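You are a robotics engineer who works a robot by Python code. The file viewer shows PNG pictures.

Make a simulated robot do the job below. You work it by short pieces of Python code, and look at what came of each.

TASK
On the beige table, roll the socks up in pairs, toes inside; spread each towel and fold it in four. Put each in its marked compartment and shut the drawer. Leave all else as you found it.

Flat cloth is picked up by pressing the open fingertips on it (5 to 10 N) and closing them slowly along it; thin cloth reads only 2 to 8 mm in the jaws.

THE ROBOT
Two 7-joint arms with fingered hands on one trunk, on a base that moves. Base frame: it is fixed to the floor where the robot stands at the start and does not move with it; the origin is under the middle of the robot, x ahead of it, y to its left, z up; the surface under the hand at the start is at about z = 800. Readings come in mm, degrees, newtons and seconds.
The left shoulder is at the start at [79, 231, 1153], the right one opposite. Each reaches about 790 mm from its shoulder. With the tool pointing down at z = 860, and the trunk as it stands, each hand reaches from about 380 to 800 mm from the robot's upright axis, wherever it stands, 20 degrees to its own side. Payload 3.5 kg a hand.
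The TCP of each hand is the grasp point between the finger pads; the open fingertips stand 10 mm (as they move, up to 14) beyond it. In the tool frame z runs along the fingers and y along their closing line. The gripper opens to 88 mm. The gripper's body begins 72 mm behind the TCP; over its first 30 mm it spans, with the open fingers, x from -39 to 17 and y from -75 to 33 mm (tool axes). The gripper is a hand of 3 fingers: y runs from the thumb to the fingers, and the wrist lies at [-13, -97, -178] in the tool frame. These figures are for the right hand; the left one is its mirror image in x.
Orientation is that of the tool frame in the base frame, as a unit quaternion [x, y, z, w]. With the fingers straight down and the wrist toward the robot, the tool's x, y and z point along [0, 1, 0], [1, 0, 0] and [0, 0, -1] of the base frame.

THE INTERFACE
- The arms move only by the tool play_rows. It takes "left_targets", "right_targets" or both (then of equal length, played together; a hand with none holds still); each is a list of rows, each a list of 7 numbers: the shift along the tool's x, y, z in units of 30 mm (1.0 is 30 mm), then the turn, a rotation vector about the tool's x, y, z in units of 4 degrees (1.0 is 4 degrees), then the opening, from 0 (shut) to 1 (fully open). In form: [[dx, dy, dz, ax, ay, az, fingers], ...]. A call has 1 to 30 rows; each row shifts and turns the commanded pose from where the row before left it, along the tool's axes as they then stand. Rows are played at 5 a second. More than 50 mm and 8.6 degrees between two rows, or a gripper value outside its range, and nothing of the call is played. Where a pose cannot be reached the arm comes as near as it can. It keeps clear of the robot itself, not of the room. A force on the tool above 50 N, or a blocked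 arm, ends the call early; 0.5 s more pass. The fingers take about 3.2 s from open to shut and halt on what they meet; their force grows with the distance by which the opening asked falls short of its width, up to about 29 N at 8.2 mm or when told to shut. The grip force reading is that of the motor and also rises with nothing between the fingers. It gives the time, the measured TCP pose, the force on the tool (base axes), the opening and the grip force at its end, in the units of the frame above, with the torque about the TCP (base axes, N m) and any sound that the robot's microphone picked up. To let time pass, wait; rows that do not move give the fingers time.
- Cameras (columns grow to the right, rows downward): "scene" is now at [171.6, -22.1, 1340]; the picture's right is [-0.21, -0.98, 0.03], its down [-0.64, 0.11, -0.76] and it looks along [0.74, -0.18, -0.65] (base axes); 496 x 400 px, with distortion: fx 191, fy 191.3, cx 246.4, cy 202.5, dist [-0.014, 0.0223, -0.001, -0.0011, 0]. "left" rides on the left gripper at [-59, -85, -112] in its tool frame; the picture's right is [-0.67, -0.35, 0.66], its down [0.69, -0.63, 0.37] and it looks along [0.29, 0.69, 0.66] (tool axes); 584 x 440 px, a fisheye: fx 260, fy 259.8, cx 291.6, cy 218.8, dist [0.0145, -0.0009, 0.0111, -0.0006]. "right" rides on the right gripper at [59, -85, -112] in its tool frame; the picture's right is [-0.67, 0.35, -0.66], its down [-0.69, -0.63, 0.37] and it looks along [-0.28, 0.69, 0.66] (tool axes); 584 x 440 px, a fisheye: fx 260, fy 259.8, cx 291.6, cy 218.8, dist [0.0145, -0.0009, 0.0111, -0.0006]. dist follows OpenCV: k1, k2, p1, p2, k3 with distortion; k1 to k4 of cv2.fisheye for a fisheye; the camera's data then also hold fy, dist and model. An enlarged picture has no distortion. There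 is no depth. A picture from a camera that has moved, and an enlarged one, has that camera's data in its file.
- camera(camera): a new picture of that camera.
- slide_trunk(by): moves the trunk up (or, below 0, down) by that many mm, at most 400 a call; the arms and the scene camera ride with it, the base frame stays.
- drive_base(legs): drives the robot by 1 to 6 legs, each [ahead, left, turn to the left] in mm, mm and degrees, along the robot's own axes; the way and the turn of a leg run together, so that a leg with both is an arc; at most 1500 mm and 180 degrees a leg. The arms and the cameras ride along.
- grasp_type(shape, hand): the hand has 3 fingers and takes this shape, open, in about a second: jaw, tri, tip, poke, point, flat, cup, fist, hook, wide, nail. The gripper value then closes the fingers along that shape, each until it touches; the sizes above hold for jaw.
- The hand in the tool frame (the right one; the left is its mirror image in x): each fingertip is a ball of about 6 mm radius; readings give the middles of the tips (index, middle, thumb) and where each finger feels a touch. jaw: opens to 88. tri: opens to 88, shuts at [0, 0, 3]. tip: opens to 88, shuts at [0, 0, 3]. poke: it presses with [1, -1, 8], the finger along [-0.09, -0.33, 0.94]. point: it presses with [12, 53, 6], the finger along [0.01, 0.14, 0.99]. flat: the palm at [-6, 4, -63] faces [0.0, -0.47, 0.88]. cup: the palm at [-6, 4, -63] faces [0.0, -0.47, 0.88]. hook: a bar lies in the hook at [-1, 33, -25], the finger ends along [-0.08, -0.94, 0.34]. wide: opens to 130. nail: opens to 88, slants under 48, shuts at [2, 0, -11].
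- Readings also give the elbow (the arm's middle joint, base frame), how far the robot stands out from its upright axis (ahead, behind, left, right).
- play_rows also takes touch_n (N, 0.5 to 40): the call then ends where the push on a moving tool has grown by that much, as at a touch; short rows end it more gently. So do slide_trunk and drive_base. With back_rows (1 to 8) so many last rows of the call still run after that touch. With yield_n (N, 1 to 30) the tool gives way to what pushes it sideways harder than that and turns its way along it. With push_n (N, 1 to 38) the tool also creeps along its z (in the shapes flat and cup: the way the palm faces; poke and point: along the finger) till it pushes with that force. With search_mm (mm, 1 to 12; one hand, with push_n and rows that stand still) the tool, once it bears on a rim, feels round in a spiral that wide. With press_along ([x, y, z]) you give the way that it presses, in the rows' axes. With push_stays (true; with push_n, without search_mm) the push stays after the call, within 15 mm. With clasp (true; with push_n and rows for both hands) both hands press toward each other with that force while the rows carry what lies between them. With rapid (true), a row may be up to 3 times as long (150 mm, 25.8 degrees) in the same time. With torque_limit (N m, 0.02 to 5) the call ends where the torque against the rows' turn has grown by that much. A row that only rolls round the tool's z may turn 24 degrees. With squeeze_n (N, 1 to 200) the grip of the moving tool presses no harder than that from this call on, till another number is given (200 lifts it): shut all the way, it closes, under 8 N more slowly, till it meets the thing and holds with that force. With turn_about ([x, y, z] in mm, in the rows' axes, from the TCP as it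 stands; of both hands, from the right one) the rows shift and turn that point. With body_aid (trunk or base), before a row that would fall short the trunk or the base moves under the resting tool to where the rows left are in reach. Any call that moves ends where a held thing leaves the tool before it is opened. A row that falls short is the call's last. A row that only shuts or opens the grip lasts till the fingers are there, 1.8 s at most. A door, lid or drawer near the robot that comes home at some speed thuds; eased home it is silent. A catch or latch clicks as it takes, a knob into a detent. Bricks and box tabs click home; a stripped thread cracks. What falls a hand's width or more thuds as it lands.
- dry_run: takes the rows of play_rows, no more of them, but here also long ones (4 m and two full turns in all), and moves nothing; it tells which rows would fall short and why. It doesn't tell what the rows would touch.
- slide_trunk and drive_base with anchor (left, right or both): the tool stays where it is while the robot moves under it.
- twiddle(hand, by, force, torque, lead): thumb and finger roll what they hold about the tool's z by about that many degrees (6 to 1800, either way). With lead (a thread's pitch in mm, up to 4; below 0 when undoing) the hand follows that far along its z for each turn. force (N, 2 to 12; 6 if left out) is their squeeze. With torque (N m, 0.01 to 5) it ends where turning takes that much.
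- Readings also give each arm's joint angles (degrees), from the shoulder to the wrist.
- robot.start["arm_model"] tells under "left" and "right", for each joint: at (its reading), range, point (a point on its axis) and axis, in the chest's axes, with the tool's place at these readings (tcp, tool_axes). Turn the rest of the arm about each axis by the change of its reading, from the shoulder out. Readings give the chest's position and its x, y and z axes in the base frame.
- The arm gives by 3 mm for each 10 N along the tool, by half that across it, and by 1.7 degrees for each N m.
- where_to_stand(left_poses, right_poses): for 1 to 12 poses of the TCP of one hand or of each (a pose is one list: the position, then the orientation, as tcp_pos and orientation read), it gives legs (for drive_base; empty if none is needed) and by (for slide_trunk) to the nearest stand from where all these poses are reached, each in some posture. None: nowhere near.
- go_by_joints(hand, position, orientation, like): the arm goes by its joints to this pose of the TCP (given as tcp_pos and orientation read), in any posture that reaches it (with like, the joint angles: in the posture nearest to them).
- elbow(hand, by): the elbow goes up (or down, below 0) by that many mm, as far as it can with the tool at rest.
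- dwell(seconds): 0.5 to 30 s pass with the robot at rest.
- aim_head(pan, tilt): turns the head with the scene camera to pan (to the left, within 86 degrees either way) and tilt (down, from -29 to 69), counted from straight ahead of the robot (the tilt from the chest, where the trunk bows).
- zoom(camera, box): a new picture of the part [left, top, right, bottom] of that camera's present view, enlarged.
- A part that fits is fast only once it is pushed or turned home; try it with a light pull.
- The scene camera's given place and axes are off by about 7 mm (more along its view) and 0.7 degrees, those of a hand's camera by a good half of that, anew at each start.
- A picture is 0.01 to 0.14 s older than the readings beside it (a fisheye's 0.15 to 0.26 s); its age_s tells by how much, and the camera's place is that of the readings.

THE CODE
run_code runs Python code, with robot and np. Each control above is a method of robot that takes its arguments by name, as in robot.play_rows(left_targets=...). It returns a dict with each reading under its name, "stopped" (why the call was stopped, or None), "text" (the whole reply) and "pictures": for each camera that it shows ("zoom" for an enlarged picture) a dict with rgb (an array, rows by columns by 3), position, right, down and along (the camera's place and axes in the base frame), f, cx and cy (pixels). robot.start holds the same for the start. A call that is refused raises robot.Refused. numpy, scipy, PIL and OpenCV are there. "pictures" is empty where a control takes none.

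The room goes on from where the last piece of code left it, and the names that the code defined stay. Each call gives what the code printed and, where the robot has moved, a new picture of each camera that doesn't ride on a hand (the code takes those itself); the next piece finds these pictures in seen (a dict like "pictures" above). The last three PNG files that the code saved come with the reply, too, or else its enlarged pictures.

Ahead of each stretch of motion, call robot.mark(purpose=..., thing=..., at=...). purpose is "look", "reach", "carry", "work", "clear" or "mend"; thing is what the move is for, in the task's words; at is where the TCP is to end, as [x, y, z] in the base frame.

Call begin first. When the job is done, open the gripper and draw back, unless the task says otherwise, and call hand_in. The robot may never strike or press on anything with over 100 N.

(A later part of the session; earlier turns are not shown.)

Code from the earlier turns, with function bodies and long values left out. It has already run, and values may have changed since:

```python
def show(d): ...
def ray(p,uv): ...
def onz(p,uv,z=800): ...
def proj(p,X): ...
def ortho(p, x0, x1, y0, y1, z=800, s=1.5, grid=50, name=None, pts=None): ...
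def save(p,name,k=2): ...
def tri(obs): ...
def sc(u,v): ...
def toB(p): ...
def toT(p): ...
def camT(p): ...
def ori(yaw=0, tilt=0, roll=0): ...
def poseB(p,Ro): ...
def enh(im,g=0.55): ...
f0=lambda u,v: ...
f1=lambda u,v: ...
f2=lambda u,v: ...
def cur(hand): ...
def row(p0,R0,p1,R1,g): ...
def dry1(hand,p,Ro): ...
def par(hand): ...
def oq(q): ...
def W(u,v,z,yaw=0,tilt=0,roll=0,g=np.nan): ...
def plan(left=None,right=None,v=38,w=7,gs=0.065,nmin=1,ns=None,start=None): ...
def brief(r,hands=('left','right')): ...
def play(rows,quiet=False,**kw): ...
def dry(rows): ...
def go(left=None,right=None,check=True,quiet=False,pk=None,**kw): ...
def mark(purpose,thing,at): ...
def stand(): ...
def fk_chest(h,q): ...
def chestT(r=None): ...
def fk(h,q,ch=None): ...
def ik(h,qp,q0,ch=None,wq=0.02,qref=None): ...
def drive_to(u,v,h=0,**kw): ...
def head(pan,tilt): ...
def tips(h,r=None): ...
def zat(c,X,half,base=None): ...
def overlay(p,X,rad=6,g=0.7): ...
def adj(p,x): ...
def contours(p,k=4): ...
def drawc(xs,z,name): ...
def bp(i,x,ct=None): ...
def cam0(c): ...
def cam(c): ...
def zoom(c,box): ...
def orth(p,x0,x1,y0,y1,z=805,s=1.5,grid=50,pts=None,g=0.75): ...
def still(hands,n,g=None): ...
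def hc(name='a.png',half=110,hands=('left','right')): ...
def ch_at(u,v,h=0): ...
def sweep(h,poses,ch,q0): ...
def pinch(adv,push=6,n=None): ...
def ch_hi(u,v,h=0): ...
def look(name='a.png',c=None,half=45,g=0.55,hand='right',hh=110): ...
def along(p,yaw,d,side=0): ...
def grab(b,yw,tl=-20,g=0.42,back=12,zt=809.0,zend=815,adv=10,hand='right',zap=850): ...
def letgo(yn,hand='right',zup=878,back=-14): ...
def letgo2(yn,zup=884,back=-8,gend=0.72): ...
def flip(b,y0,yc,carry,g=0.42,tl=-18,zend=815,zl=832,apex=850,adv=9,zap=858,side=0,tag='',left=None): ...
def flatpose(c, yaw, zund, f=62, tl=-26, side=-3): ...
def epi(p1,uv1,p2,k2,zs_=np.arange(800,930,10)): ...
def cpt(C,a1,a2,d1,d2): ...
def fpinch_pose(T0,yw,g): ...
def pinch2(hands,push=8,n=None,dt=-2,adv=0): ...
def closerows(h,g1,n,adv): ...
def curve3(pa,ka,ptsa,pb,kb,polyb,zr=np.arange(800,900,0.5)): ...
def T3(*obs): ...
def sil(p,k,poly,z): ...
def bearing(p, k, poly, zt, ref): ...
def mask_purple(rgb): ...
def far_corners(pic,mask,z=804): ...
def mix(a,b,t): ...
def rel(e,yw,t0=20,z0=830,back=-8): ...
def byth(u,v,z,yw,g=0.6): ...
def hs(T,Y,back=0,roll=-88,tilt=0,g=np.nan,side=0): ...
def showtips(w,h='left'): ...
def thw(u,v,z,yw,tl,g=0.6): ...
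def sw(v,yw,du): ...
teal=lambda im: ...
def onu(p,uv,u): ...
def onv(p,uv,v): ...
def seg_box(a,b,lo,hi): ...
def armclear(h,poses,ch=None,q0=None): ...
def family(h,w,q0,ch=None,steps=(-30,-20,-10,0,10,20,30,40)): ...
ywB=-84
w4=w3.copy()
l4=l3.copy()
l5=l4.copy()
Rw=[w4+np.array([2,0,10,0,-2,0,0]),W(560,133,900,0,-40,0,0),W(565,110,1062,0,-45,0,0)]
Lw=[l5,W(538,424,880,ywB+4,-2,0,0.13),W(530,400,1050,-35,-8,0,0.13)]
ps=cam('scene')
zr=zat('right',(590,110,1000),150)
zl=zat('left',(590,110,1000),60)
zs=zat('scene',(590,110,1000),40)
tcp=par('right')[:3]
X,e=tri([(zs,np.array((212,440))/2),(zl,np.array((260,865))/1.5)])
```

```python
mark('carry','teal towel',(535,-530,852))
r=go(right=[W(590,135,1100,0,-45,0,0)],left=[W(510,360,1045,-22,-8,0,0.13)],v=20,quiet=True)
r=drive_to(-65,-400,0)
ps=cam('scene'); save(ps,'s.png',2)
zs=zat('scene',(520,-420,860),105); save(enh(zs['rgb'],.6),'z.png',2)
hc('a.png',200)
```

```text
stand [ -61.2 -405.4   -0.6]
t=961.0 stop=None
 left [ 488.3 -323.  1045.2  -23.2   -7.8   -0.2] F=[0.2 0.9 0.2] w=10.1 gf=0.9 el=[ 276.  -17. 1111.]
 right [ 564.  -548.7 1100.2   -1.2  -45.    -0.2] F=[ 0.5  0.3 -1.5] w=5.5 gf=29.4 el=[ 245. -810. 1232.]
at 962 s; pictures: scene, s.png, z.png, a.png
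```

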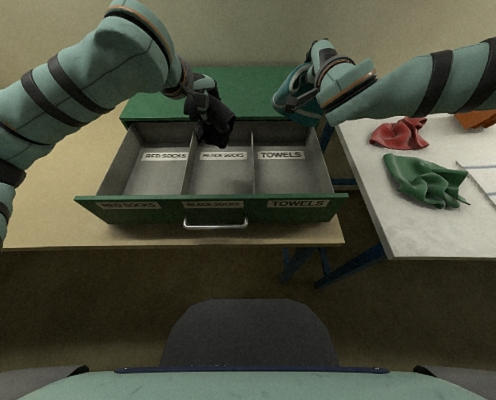

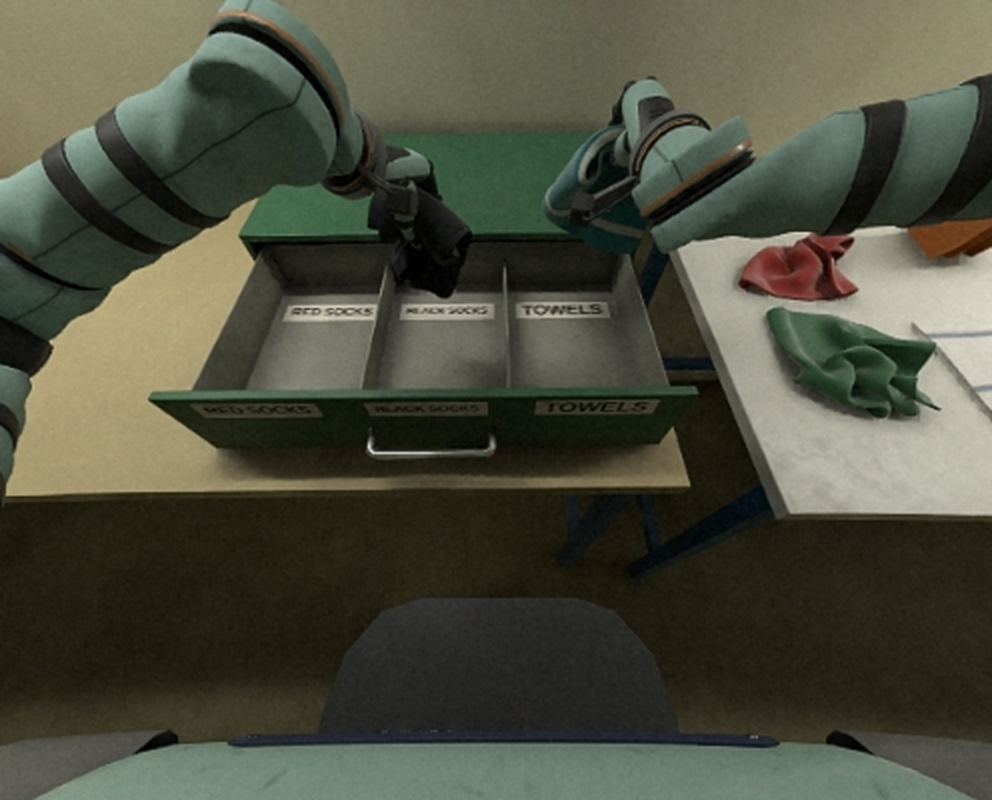

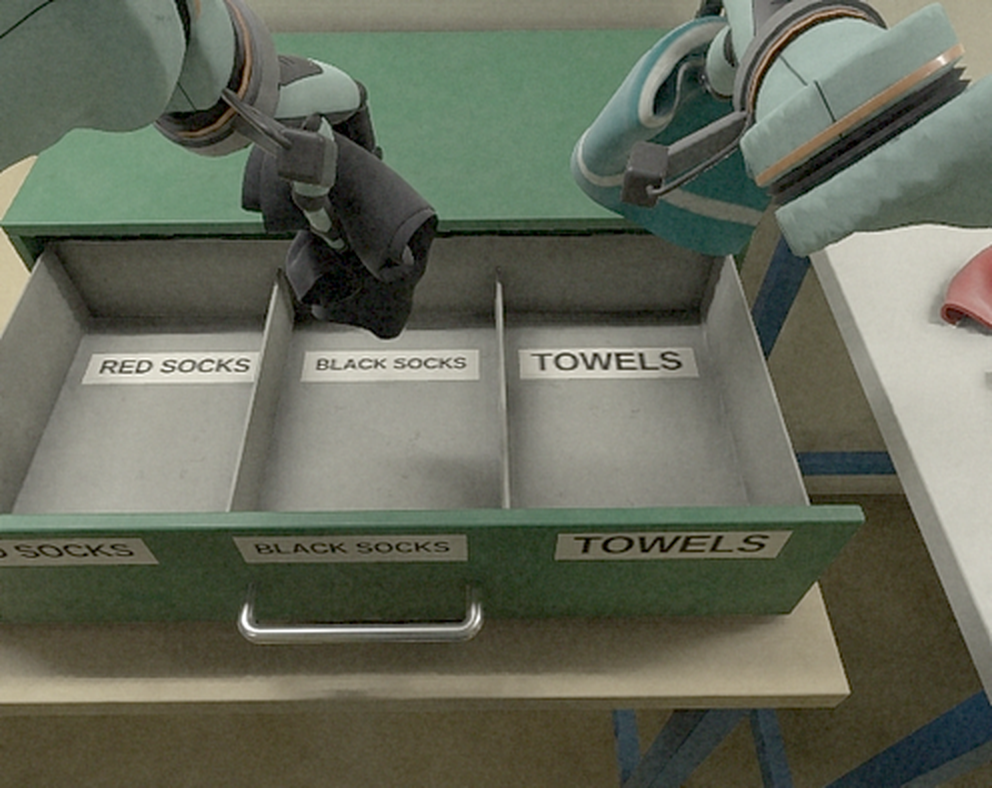

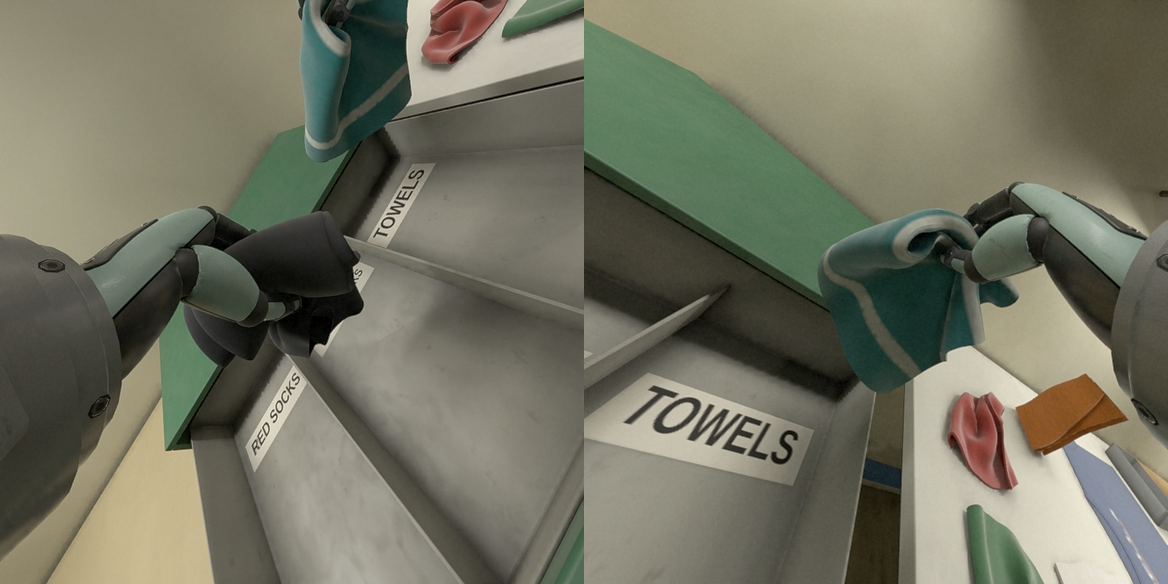

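```python
zl=zat('left',par('left')[:3],200); zr=zat('right',par('right')[:3],200)
o=584
print('label corners')
T3((zs,2,(519,349)),(zr,1,(648-o,374)));T3((zs,2,(693,348)),(zr,1,(813-o,429)),(zl,1,(411,163)));T3((zs,2,(698,377)),(zr,1,(795-o,486)),(zl,1,(436,164)));T3((zs,2,(520,379)),(zr,1,(589-o,437)),(zl,1,(386,249)))
print('divider top back'); T3((zs,2,(499,272)),(zr,1,(728-o,285)))
print('floor back right'); T3((zs,2,(701,315)),(zr,1,(836-o,398)),(zl,1,(398,157)))
print('div2 top',onz(zs,np.array([(499,272),(503,400),(506,508)])/2,880).round(0).tolist())
print('div1 top',onz(zs,np.array([(279,272),(255,400),(231,510)])/2,880).round(0).tolist())
print('right wall top',onz(zs,np.array([(736,262),(770,380),(806,503)])/2,915).round(0).tolist())
print('front top',onz(zs,np.array([(100,513),(500,509),(860,506)])/2,938).round(0).tolist())
print('box top edge',onz(zs,np.array([(10,222),(500,218)])/2,940).round(0).tolist())
```

```text
label corners
[ 614.8 -445.9  824.7] [1.5 1.5]
[ 619.7 -615.7  820.3] [1.  2.1 2.4]
[ 578.7 -615.9  819.3] [2.  3.6 2.3]
[ 590.1 -449.6  803.5] [6.2 7.2 2.6]
divider top back
[ 675.5 -425.3  869.5] [1.2 1.2]
floor back right
[ 645.9 -623.5  834.1] [3.5 2.4 2.2]
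div2 top [[660.0, -425.0, 880.0], [497.0, -424.0, 880.0], [388.0, -423.0, 880.0]]
div1 top [[664.0, -217.0, 880.0], [500.0, -220.0, 880.0], [390.0, -219.0, 880.0]]
right wall top [[624.0, -631.0, 915.0], [481.0, -629.0, 915.0], [365.0, -627.0, 915.0]]
front top [[348.0, -159.0, 938.0], [347.0, -416.0, 938.0], [346.0, -648.0, 938.0]]
box top edge [[657.0, 2.0, 940.0], [654.0, -425.0, 940.0]]
at 962 s; pictures: 2537_zoom.png, 2540_zoom.png
```

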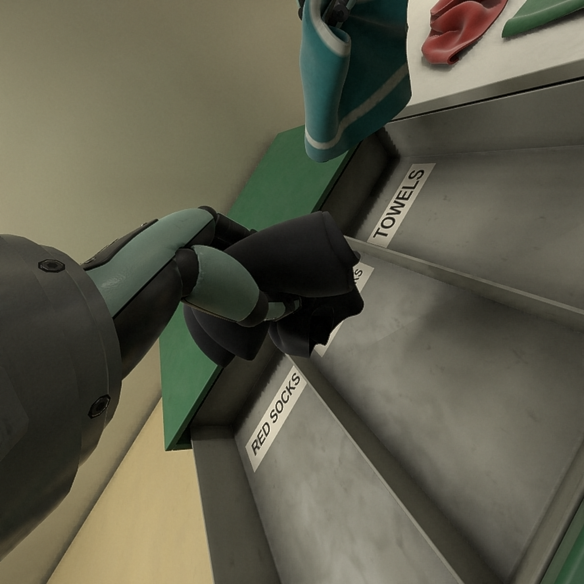

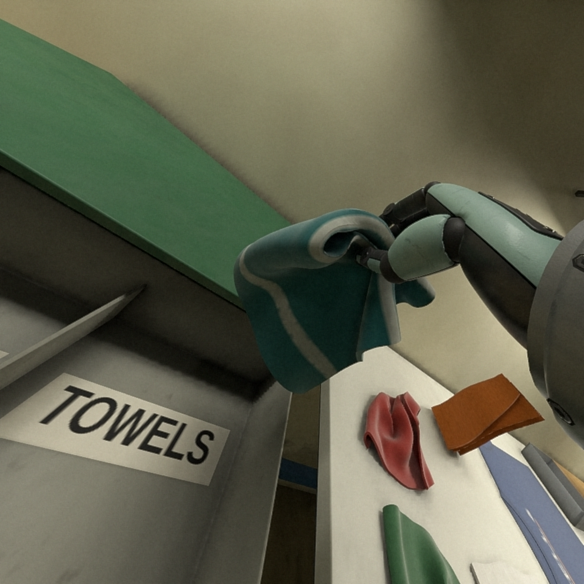

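```python
vT=-527; vB=-320
Rw=[W(582,vT,1010,0,-45,0,0),W(578,vT,962,0,-45,0,0),W(530,vT,935,0,-35,0,0),W(498,vT,888,0,-20,0,0),W(498,vT,856,0,-15,0,0)]
Lw=[W(470,vB,980,-18,-6,0,0.13),W(462,vB,915,-14,-4,0,0.13),W(475,vB,880,-14,-2,0,0.13),W(520,vB,856,-14,0,0,0.13),W(560,vB,842,-14,0,0,0.13)]
print(dry(plan(right=Rw,left=Lw)))
q=armclear('right',Rw); q=armclear('left',Lw)
```

```text
(True, 'every row is in reach')
[ 582. -527. 1010.    0.  -45.    0.] err 0.0 el [ 276. -781. 1177.] wr [ 388. -540. 1067.] [ 442. -540. 1060.] clear 133 151 [ 97.  54. -96. 107.  26. -83. 135.]
[ 578. -527.  962.    0.  -45.    0.] err 0.0 el [ 281. -775. 1147.] wr [ 384. -540. 1019.] [ 438. -540. 1012.] clear 86 114 [ 92.  51. -98. 105.  20. -84. 140.]
[ 530. -527.  935.    0.  -35.    0.] err 0.0 el [ 275. -786. 1152.] wr [ 349. -540. 1025.] [ 401. -540. 1008.] clear 85 85 [ 92.  54. -98. 114.  31. -87. 138.]
[ 498. -527.  888.    0.  -20.    0.] err 0.0 el [ 276. -785. 1154.] wr [ 346. -540. 1022.] [ 392. -540.  992.] clear 82 67 [  93.   54. -100.  114.   43.  -81.  132.]
[ 498. -527.  856.    0.  -15.    0.] err 0.0 el [ 280. -778. 1143.] wr [ 358. -540. 1003.] [ 402. -540.  969.] clear 63 59 [  91.   51. -101.  110.   44.  -76.  129.]
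[ 470. -320.  980.  -18.   -6.    0.] err 0.0 el [ 269.  -11. 1075.] wr [ 365. -272. 1147.] [ 400. -284. 1106.] clear 149 143 [ 72.  50. -49. 115.  77. -97.  85.]
[ 462. -320.  915.  -14.   -4.    0.] err 0.0 el [ 260.  -16. 1039.] wr [ 359. -281. 1086.] [ 394. -290. 1044.] clear 121 89 [ 66.  47. -53. 114.  68. -96.  90.]
[ 475. -320.  880.  -14.   -2.    0.] err 0.0 el [ 259.  -23. 1024.] wr [ 378. -283. 1054.] [ 412. -291. 1012.] clear 100 85 [ 64.  45. -55. 108.  64. -91.  85.]
[ 520. -320.  856.  -14.    0.    0.] err 0.0 el [ 269.  -46. 1020.] wr [ 429. -284. 1034.] [ 461. -292.  990.] clear 85 122 [ 66.  40. -56.  94.  64. -83.  75.]
[ 560. -320.  842.  -14.    0.    0.] err 0.0 el [ 278.  -69. 1020.] wr [ 469. -284. 1020.] [ 501. -292.  976.] clear 80 155 [ 68.  36. -56.  81.  63. -76.  66.]
at 962 s; pictures: scene
```

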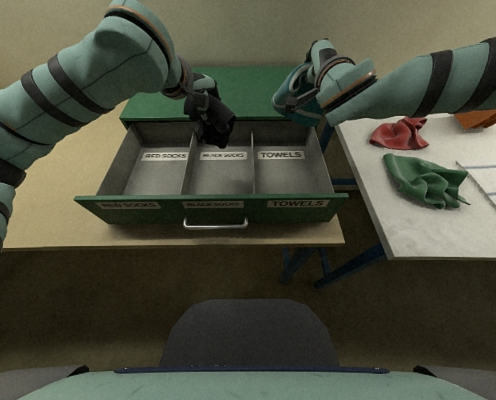

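```python
Rw=[W(582,vT,1010,0,-45,0,0),W(578,vT,962,0,-45,0,0),W(532,vT,938,0,-33,0,0),W(502,vT,892,0,-17,0,0),W(505,vT,860,0,-8,0,0)]
r=go(right=Rw,left=Lw,v=[26,16,16,16,12])
zs=zat('scene',(560,-420,850),85); save(enh(zs['rgb'],.6),'z.png',2)
hc('a.png',170)
```

```text
t=966.4 stop=None
 left [ 559.8 -321.   842.6  -14.    -0.1    0.2] F=[-0.5  2.6  0.8] w=10.1 gf=0.3 el=[ 276.  -68. 1022.]
 right [ 505.1 -528.1  860.4    0.1   -8.3    0.2] F=[-0.2 -0.3  0.5] w=4.0 gf=29.0 el=[ 280. -778. 1155.]
  | left joints allow a turn about the tool's z of: [80.0, -100.0]
  | right joints allow a turn about the tool's z of: [50.0, -60.0]
at 967 s; pictures: scene, z.png, a.png
```

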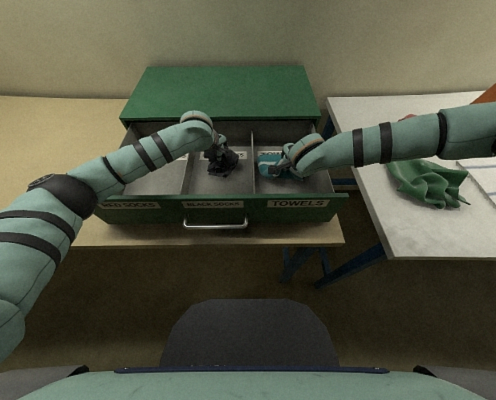

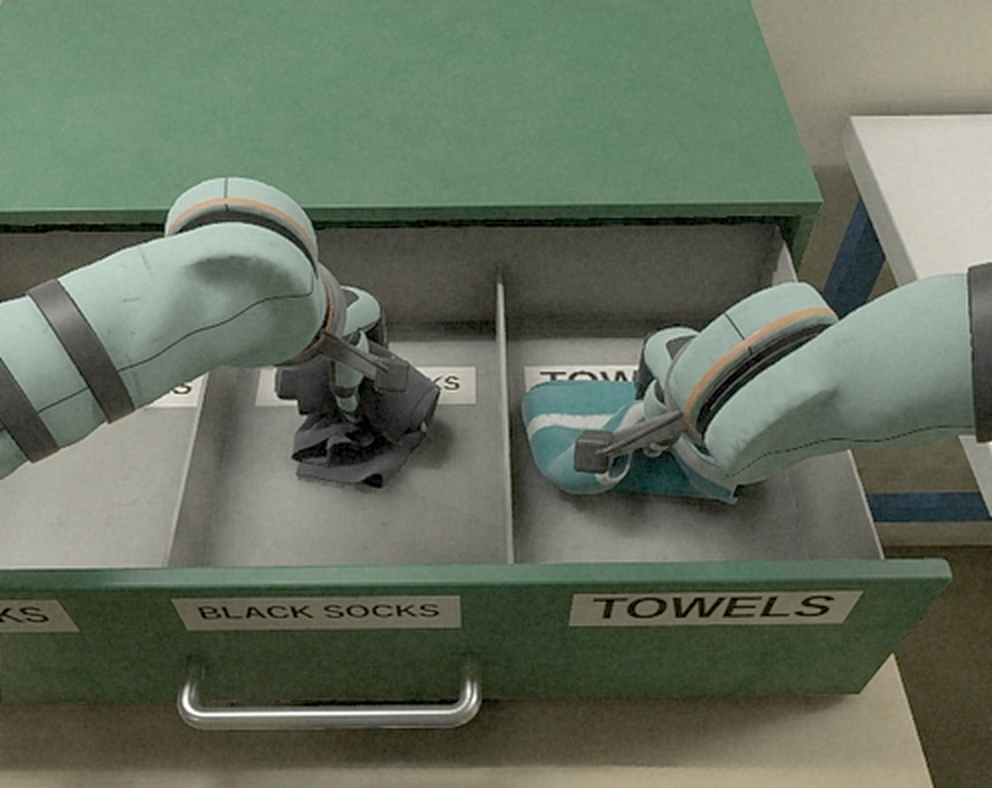

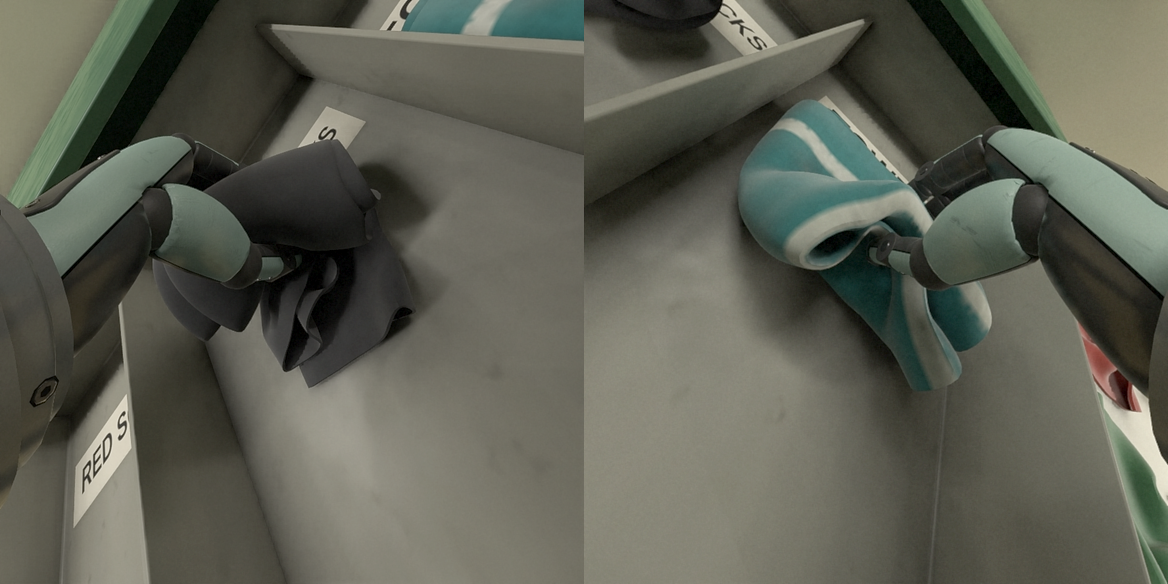

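```python
Rw=[W(520,vT,848,0,-12,0,0),W(545,vT,845,0,-16,0,0),W(562,vT,844,0,-19,0,0)]
Lw=[W(559,vB,840,-14,0,0,0.2),W(552,vB+2,840,-14,0,0,0.55),W(547,vB+3,841,-14,0,0,0.92)]
q=armclear('right',Rw)
r=go(right=Rw,left=Lw,v=[10,10,10],gs=0.07)
zs=zat('scene',(560,-420,850),85); save(enh(zs['rgb'],.6),'z.png',2)
hc('a.png',170)
```

```text
[ 520. -527.  848.    0.  -12.    0.] err 0.0 el [ 284. -770. 1138.] wr [ 388. -540. 1002.] [ 430. -540.  966.] clear 73 84 [ 91.  49. -99. 103.  48. -70. 121.]
[ 545. -527.  845.    0.  -16.    0.] err 0.0 el [ 287. -764. 1128.] wr [ 403. -540.  989.] [ 447. -540.  956.] clear 72 98 [ 90.  47. -99.  98.  42. -68. 122.]
[ 562. -527.  844.    0.  -19.    0.] err 0.0 el [ 289. -759. 1120.] wr [ 413. -540.  981.] [ 458. -540.  950.] clear 74 109 [ 89.  46. -99.  94.  38. -66. 123.]
t=969.8 stop=None
 left [ 547.1 -316.7  840.5  -13.9   -0.1    0.2] F=[1.2 2.2 0.8] w=80.3 gf=0.1 el=[ 271.  -59. 1018.]
 right [ 561.1 -527.   845.4   -0.1  -18.6   -0.2] F=[-1.8 -0.   6.8] w=3.7 gf=29.1 el=[ 288. -761. 1123.]
  | left joints allow a turn about the tool's z of: [90.0, -100.0]
  | right joints allow a turn about the tool's z of: [60.0, -150.0]
at 970 s; pictures: scene, z.png, a.png
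```

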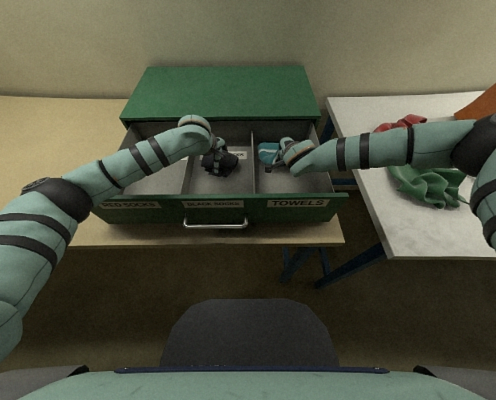

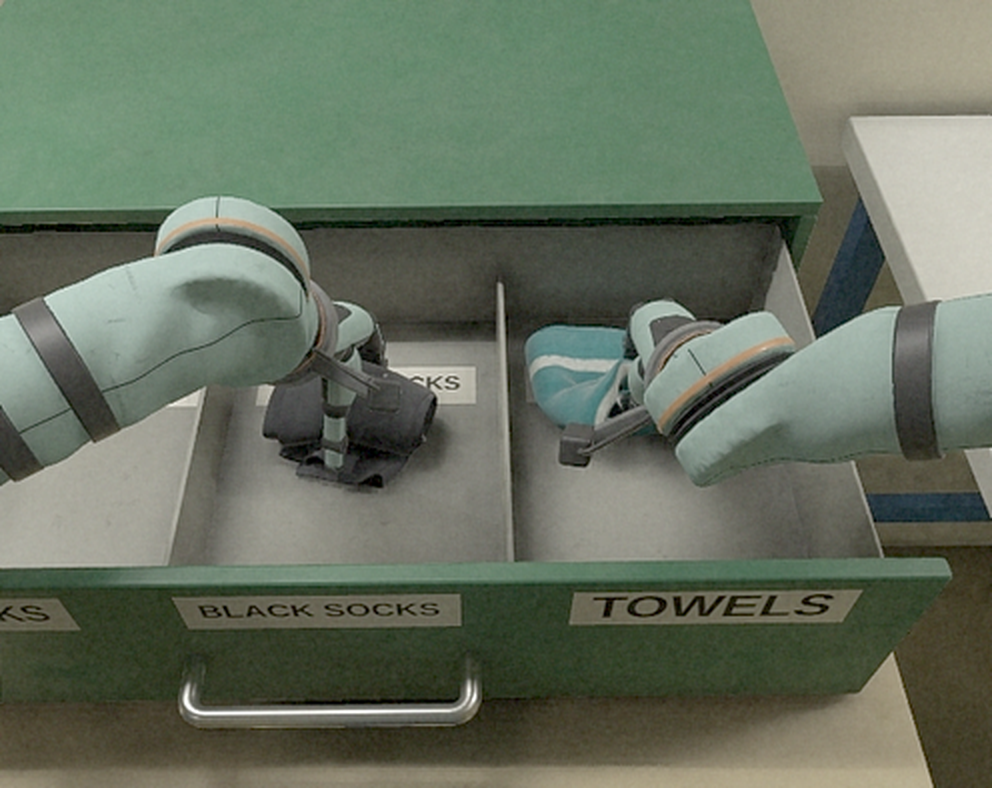

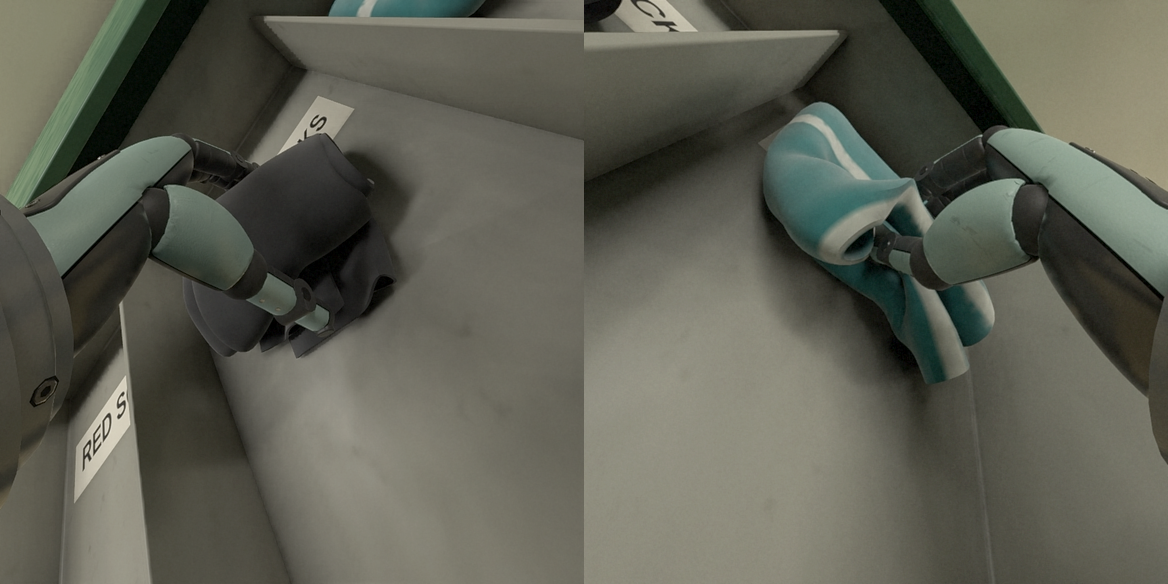

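```python
mark('clear','teal towel and black socks',(520,-527,1000))
Rw=[W(553,vT,850,0,-17,0,0.25),W(535,vT,857,0,-13,0,0.62),W(522,vT,872,0,-10,0,0.8),W(520,vT,925,0,-10,0,0.8),W(520,-500,1000,0,-14,0,0.7)]
Lw=[W(544,vB+4,854,-14,0,0,0.98),W(527,vB+8,866,-14,0,0,0.98),W(508,vB+13,878,-14,0,0,0.98),W(503,vB+14,925,-14,-2,0,0.95),W(500,-260,1000,-18,-10,0,0.7)]
q=armclear('right',Rw[:3])
r=go(right=Rw,left=Lw,v=[8,8,9,18,26],gs=0.08)
zs=zat('scene',(560,-420,850),75); save(enh(zs['rgb'],.6),'z.png',2)
zl=zat('left',(540,-320,840),70); zr=zat('right',(590,-527,840),100)
save(enh(zl['rgb'],.45),'l.png',1.5); save(enh(zr['rgb'],.6),'r.png',1.5)
```

```text
[ 553. -527.  850.    0.  -17.    0.] err 0.0 el [ 287. -762. 1128.] wr [ 408. -540.  992.] [ 453. -540.  959.] clear 78 105 [ 90.  47. -99.  96.  42. -67. 121.]
[ 535. -527.  857.    0.  -13.    0.] err 0.0 el [ 285. -767. 1142.] wr [ 401. -540. 1008.] [ 443. -540.  973.] clear 85 99 [ 92.  49. -99. 100.  48. -68. 119.]
[ 522. -527.  872.    0.  -10.    0.] err 0.0 el [ 283. -771. 1158.] wr [ 396. -540. 1030.] [ 436. -540.  993.] clear 101 101 [ 95.  51. -99. 103.  54. -69. 117.]
t=974.6 stop=None
 left [ 500.  -259.3 1000.9  -17.9   -9.5   -0.2] F=[0.  2.  1.4] w=60.5 gf=0.0 el=[ 238.   30. 1089.]
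 right [ 520.6 -500.   997.7    0.   -14.3   -0. ] F=[ 0.3 -1.   0.9] w=62.7 gf=0.1 el=[ 272. -767. 1230.]
  | left joints allow a turn about the tool's z of: [130.0, -70.0]
  | right joints allow a turn about the tool's z of: [90.0, -40.0]
at 975 s; pictures: scene, z.png, l.png, r.png
```

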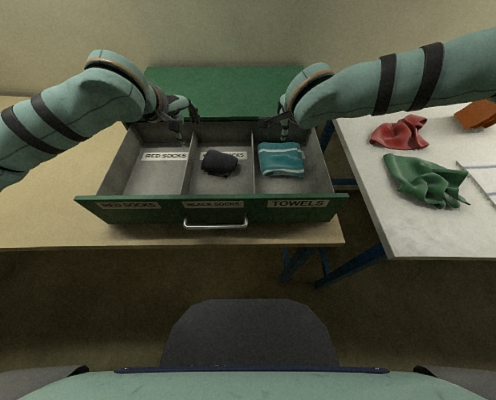

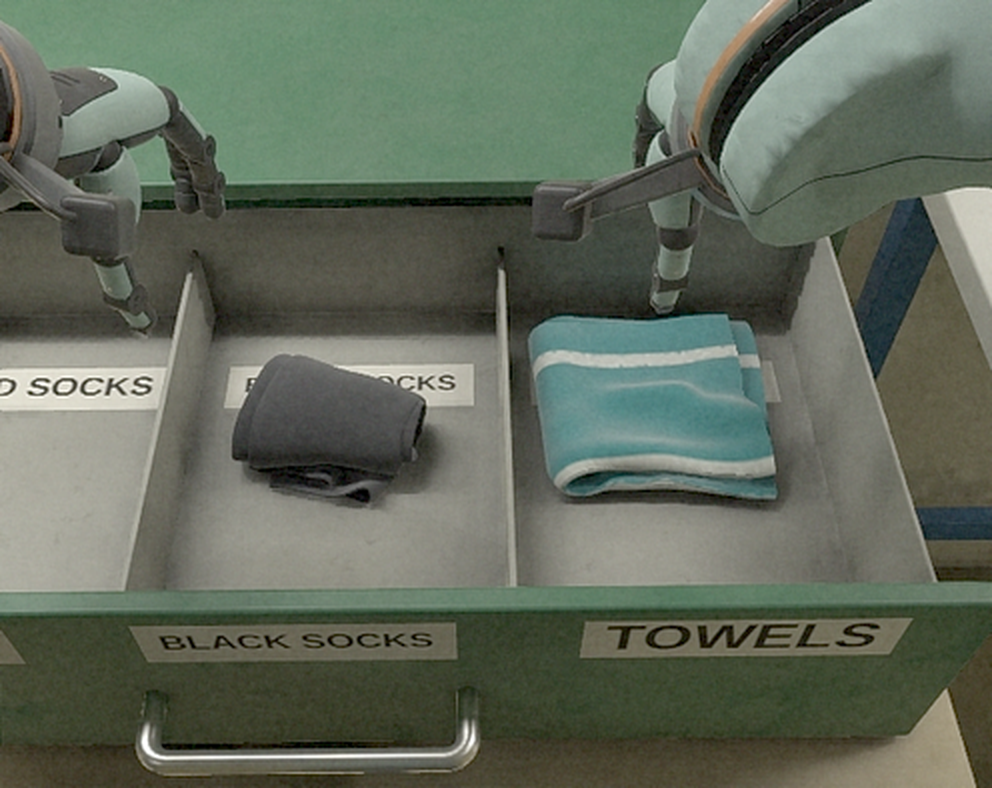

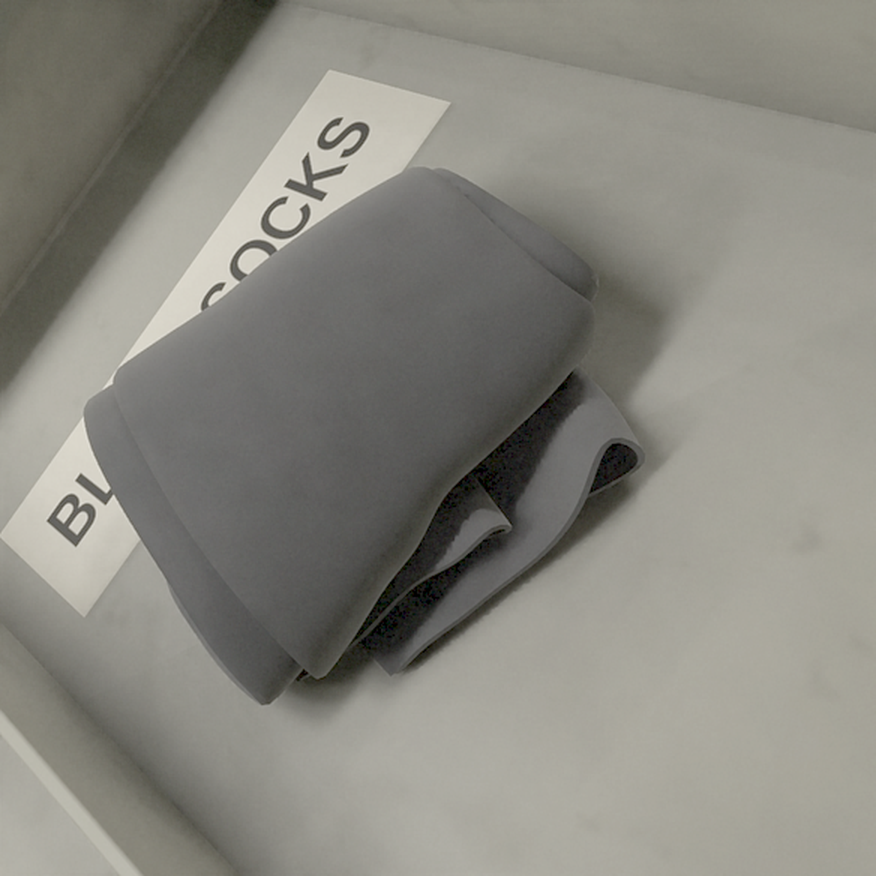

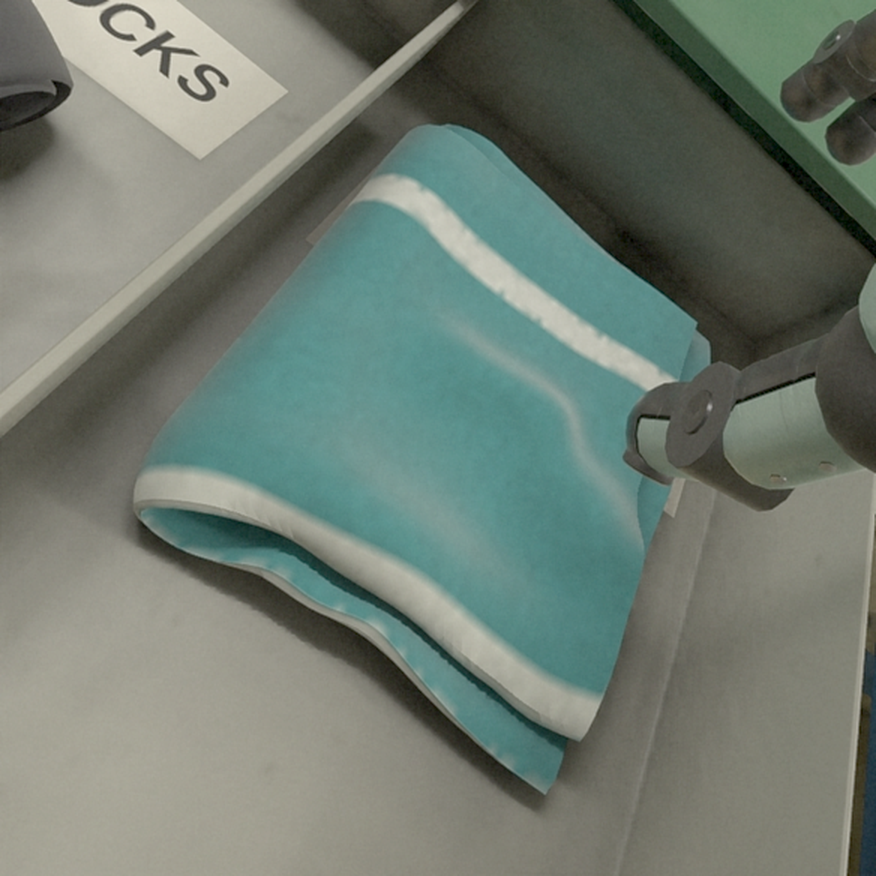

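```python
print('teal near',onz(zs,np.array([(565,492),(660,490),(776,497)])/2,828).round(0).tolist(),'far',onz(zs,np.array([(540,320),(727,315),(748,322)])/2,840).round(0).tolist())
mark('reach','yellow and purple towels',(560,816,820))
r=drive_to(-35,915,0)
ps=cam('scene'); save(ps,'s.png',2)
zs=zat('scene',(590,915,815),75); save(enh(zs['rgb'],.6),'z.png',2)
hc('a.png',200)
```

```text
teal near [[497.0, -462.0, 828.0], [497.0, -522.0, 828.0], [490.0, -594.0, 828.0]] far [[643.0, -452.0, 840.0], [645.0, -584.0, 840.0], [638.0, -597.0, 840.0]]
stand [-47.5 919.9   0.4]
t=981.4 stop=None
 left [ 517.3 1073.3 1000.9  -16.9   -9.5   -0.3] F=[0.1 1.9 2.1] w=60.5 gf=0.1 el=[ 250. 1359. 1089.]
 right [542.1 833.2 997.8   1.  -14.3   0. ] F=[ 0.9 -1.   1.7] w=62.7 gf=0.1 el=[ 298.  562. 1230.]
at 981 s; pictures: scene, s.png, z.png, a.png
```

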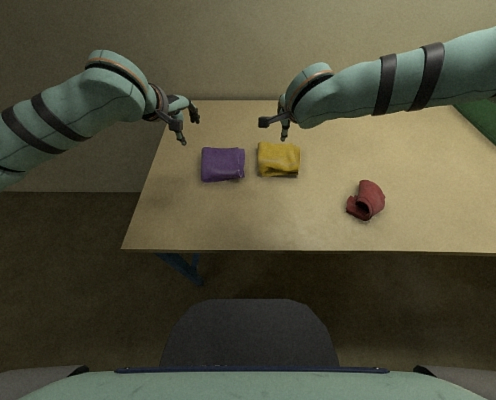

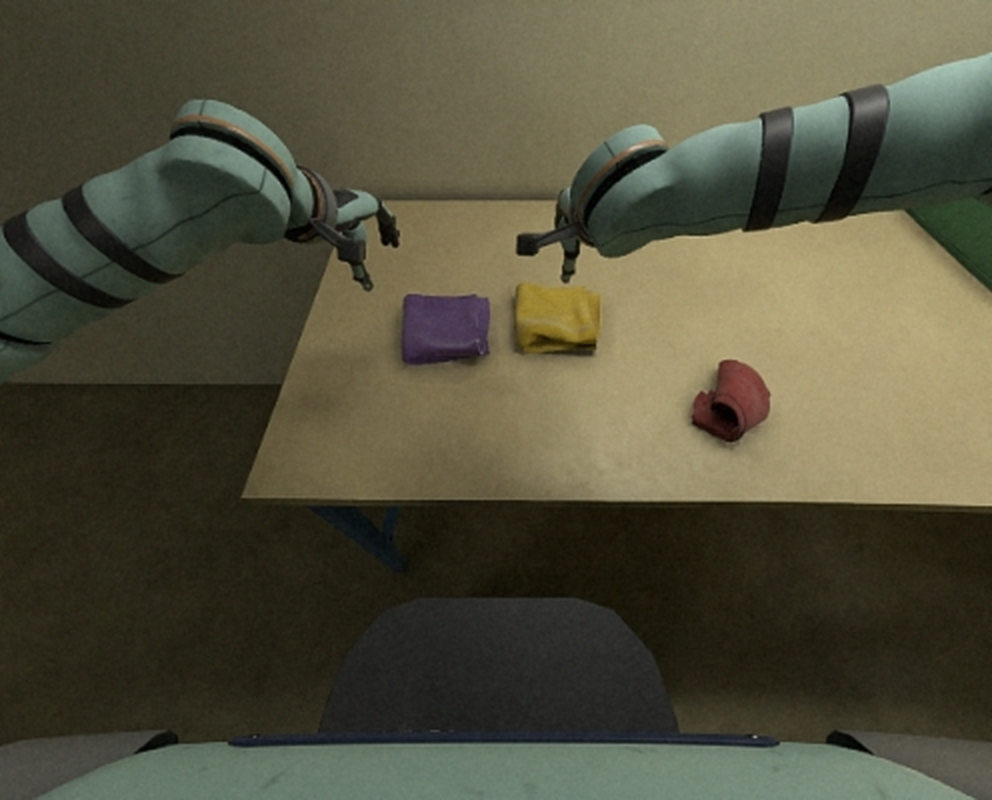

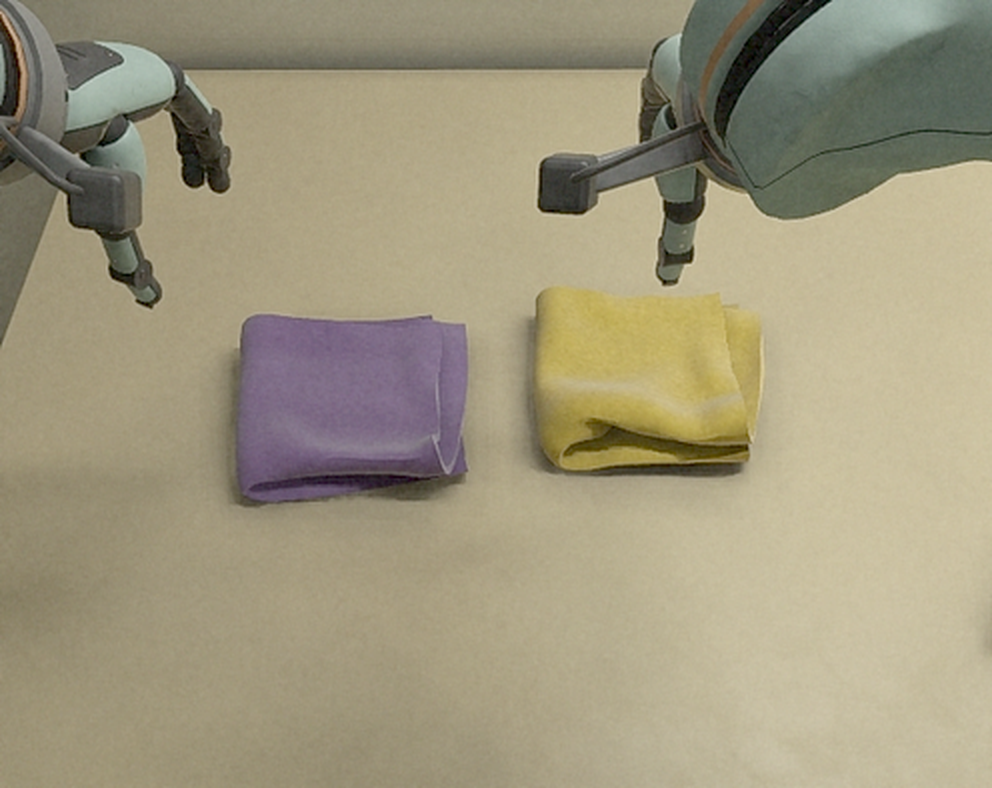

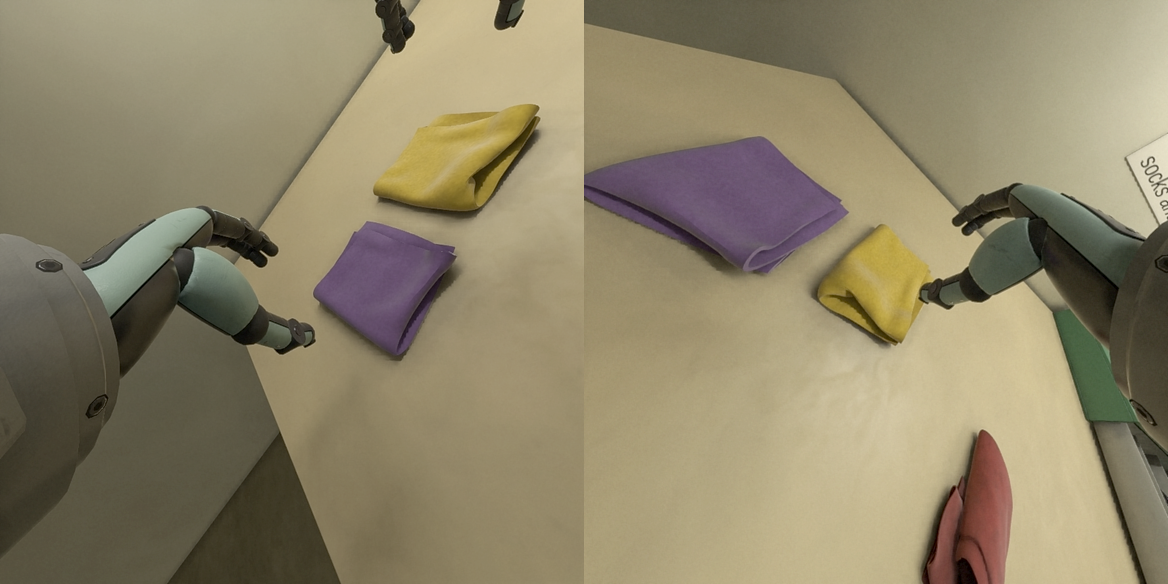

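```python
print('purple',onz(zs,np.array([(248,500),(300,498),(350,490),(410,478),(466,472)])/2,806).round(0).tolist())
print('purple top',onz(zs,np.array([(250,484),(350,472),(448,473),(432,317),(465,324),(245,320)])/2,828).round(0).tolist())
print('yellow',onz(zs,np.array([(560,470),(620,467),(680,464),(748,462)])/2,806).round(0).tolist())
print('yellow top',onz(zs,np.array([(590,420),(650,436),(750,444),(720,293),(762,313),(540,292)])/2,830).round(0).tolist())
pP=thw(495,1008,850,-2,-20,0.6); pY=thw(520,806,850,4,-20,0.6)
r=go(left=[pP],right=[pY],v=30)
zl=zat('left',(525,1010,815),120); zr=zat('right',(550,810,815),120); zs=zat('scene',(570,915,815),60)
save(enh(zl['rgb'],.6),'l.png',1.5); save(enh(zr['rgb'],.8),'r.png',1.5); save(enh(zs['rgb'],.6),'z.png',2)
```

```text
purple [[507.0, 1078.0, 806.0], [509.0, 1045.0, 806.0], [515.0, 1013.0, 806.0], [525.0, 974.0, 806.0], [530.0, 937.0, 806.0]]
purple top [[502.0, 1072.0, 828.0], [512.0, 1010.0, 828.0], [511.0, 948.0, 828.0], [653.0, 963.0, 828.0], [646.0, 939.0, 828.0], [650.0, 1094.0, 828.0]]
yellow [[532.0, 876.0, 806.0], [535.0, 836.0, 806.0], [537.0, 796.0, 806.0], [539.0, 751.0, 806.0]]
yellow top [[554.0, 857.0, 830.0], [540.0, 819.0, 830.0], [534.0, 756.0, 830.0], [676.0, 758.0, 830.0], [655.0, 731.0, 830.0], [677.0, 886.0, 830.0]]
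t=983.6 stop=None
 left [ 525.7 1007.6  862.7   -2.1  -20.1    0.1] F=[0.  0.7 2.6] w=53.9 gf=0.0 el=[ 251. 1286.  974.]
 right [549.  807.9 862.8   4.1 -20.1  -0.1] F=[ 1.  -0.8 -0.5] w=54.6 gf=0.0 el=[ 305.  549. 1137.]
  | left joints allow a turn about the tool's z of: [60.0, -90.0]
  | right joints allow a turn about the tool's z of: [50.0, -340.0]
at 984 s; pictures: scene, l.png, r.png, z.png
```

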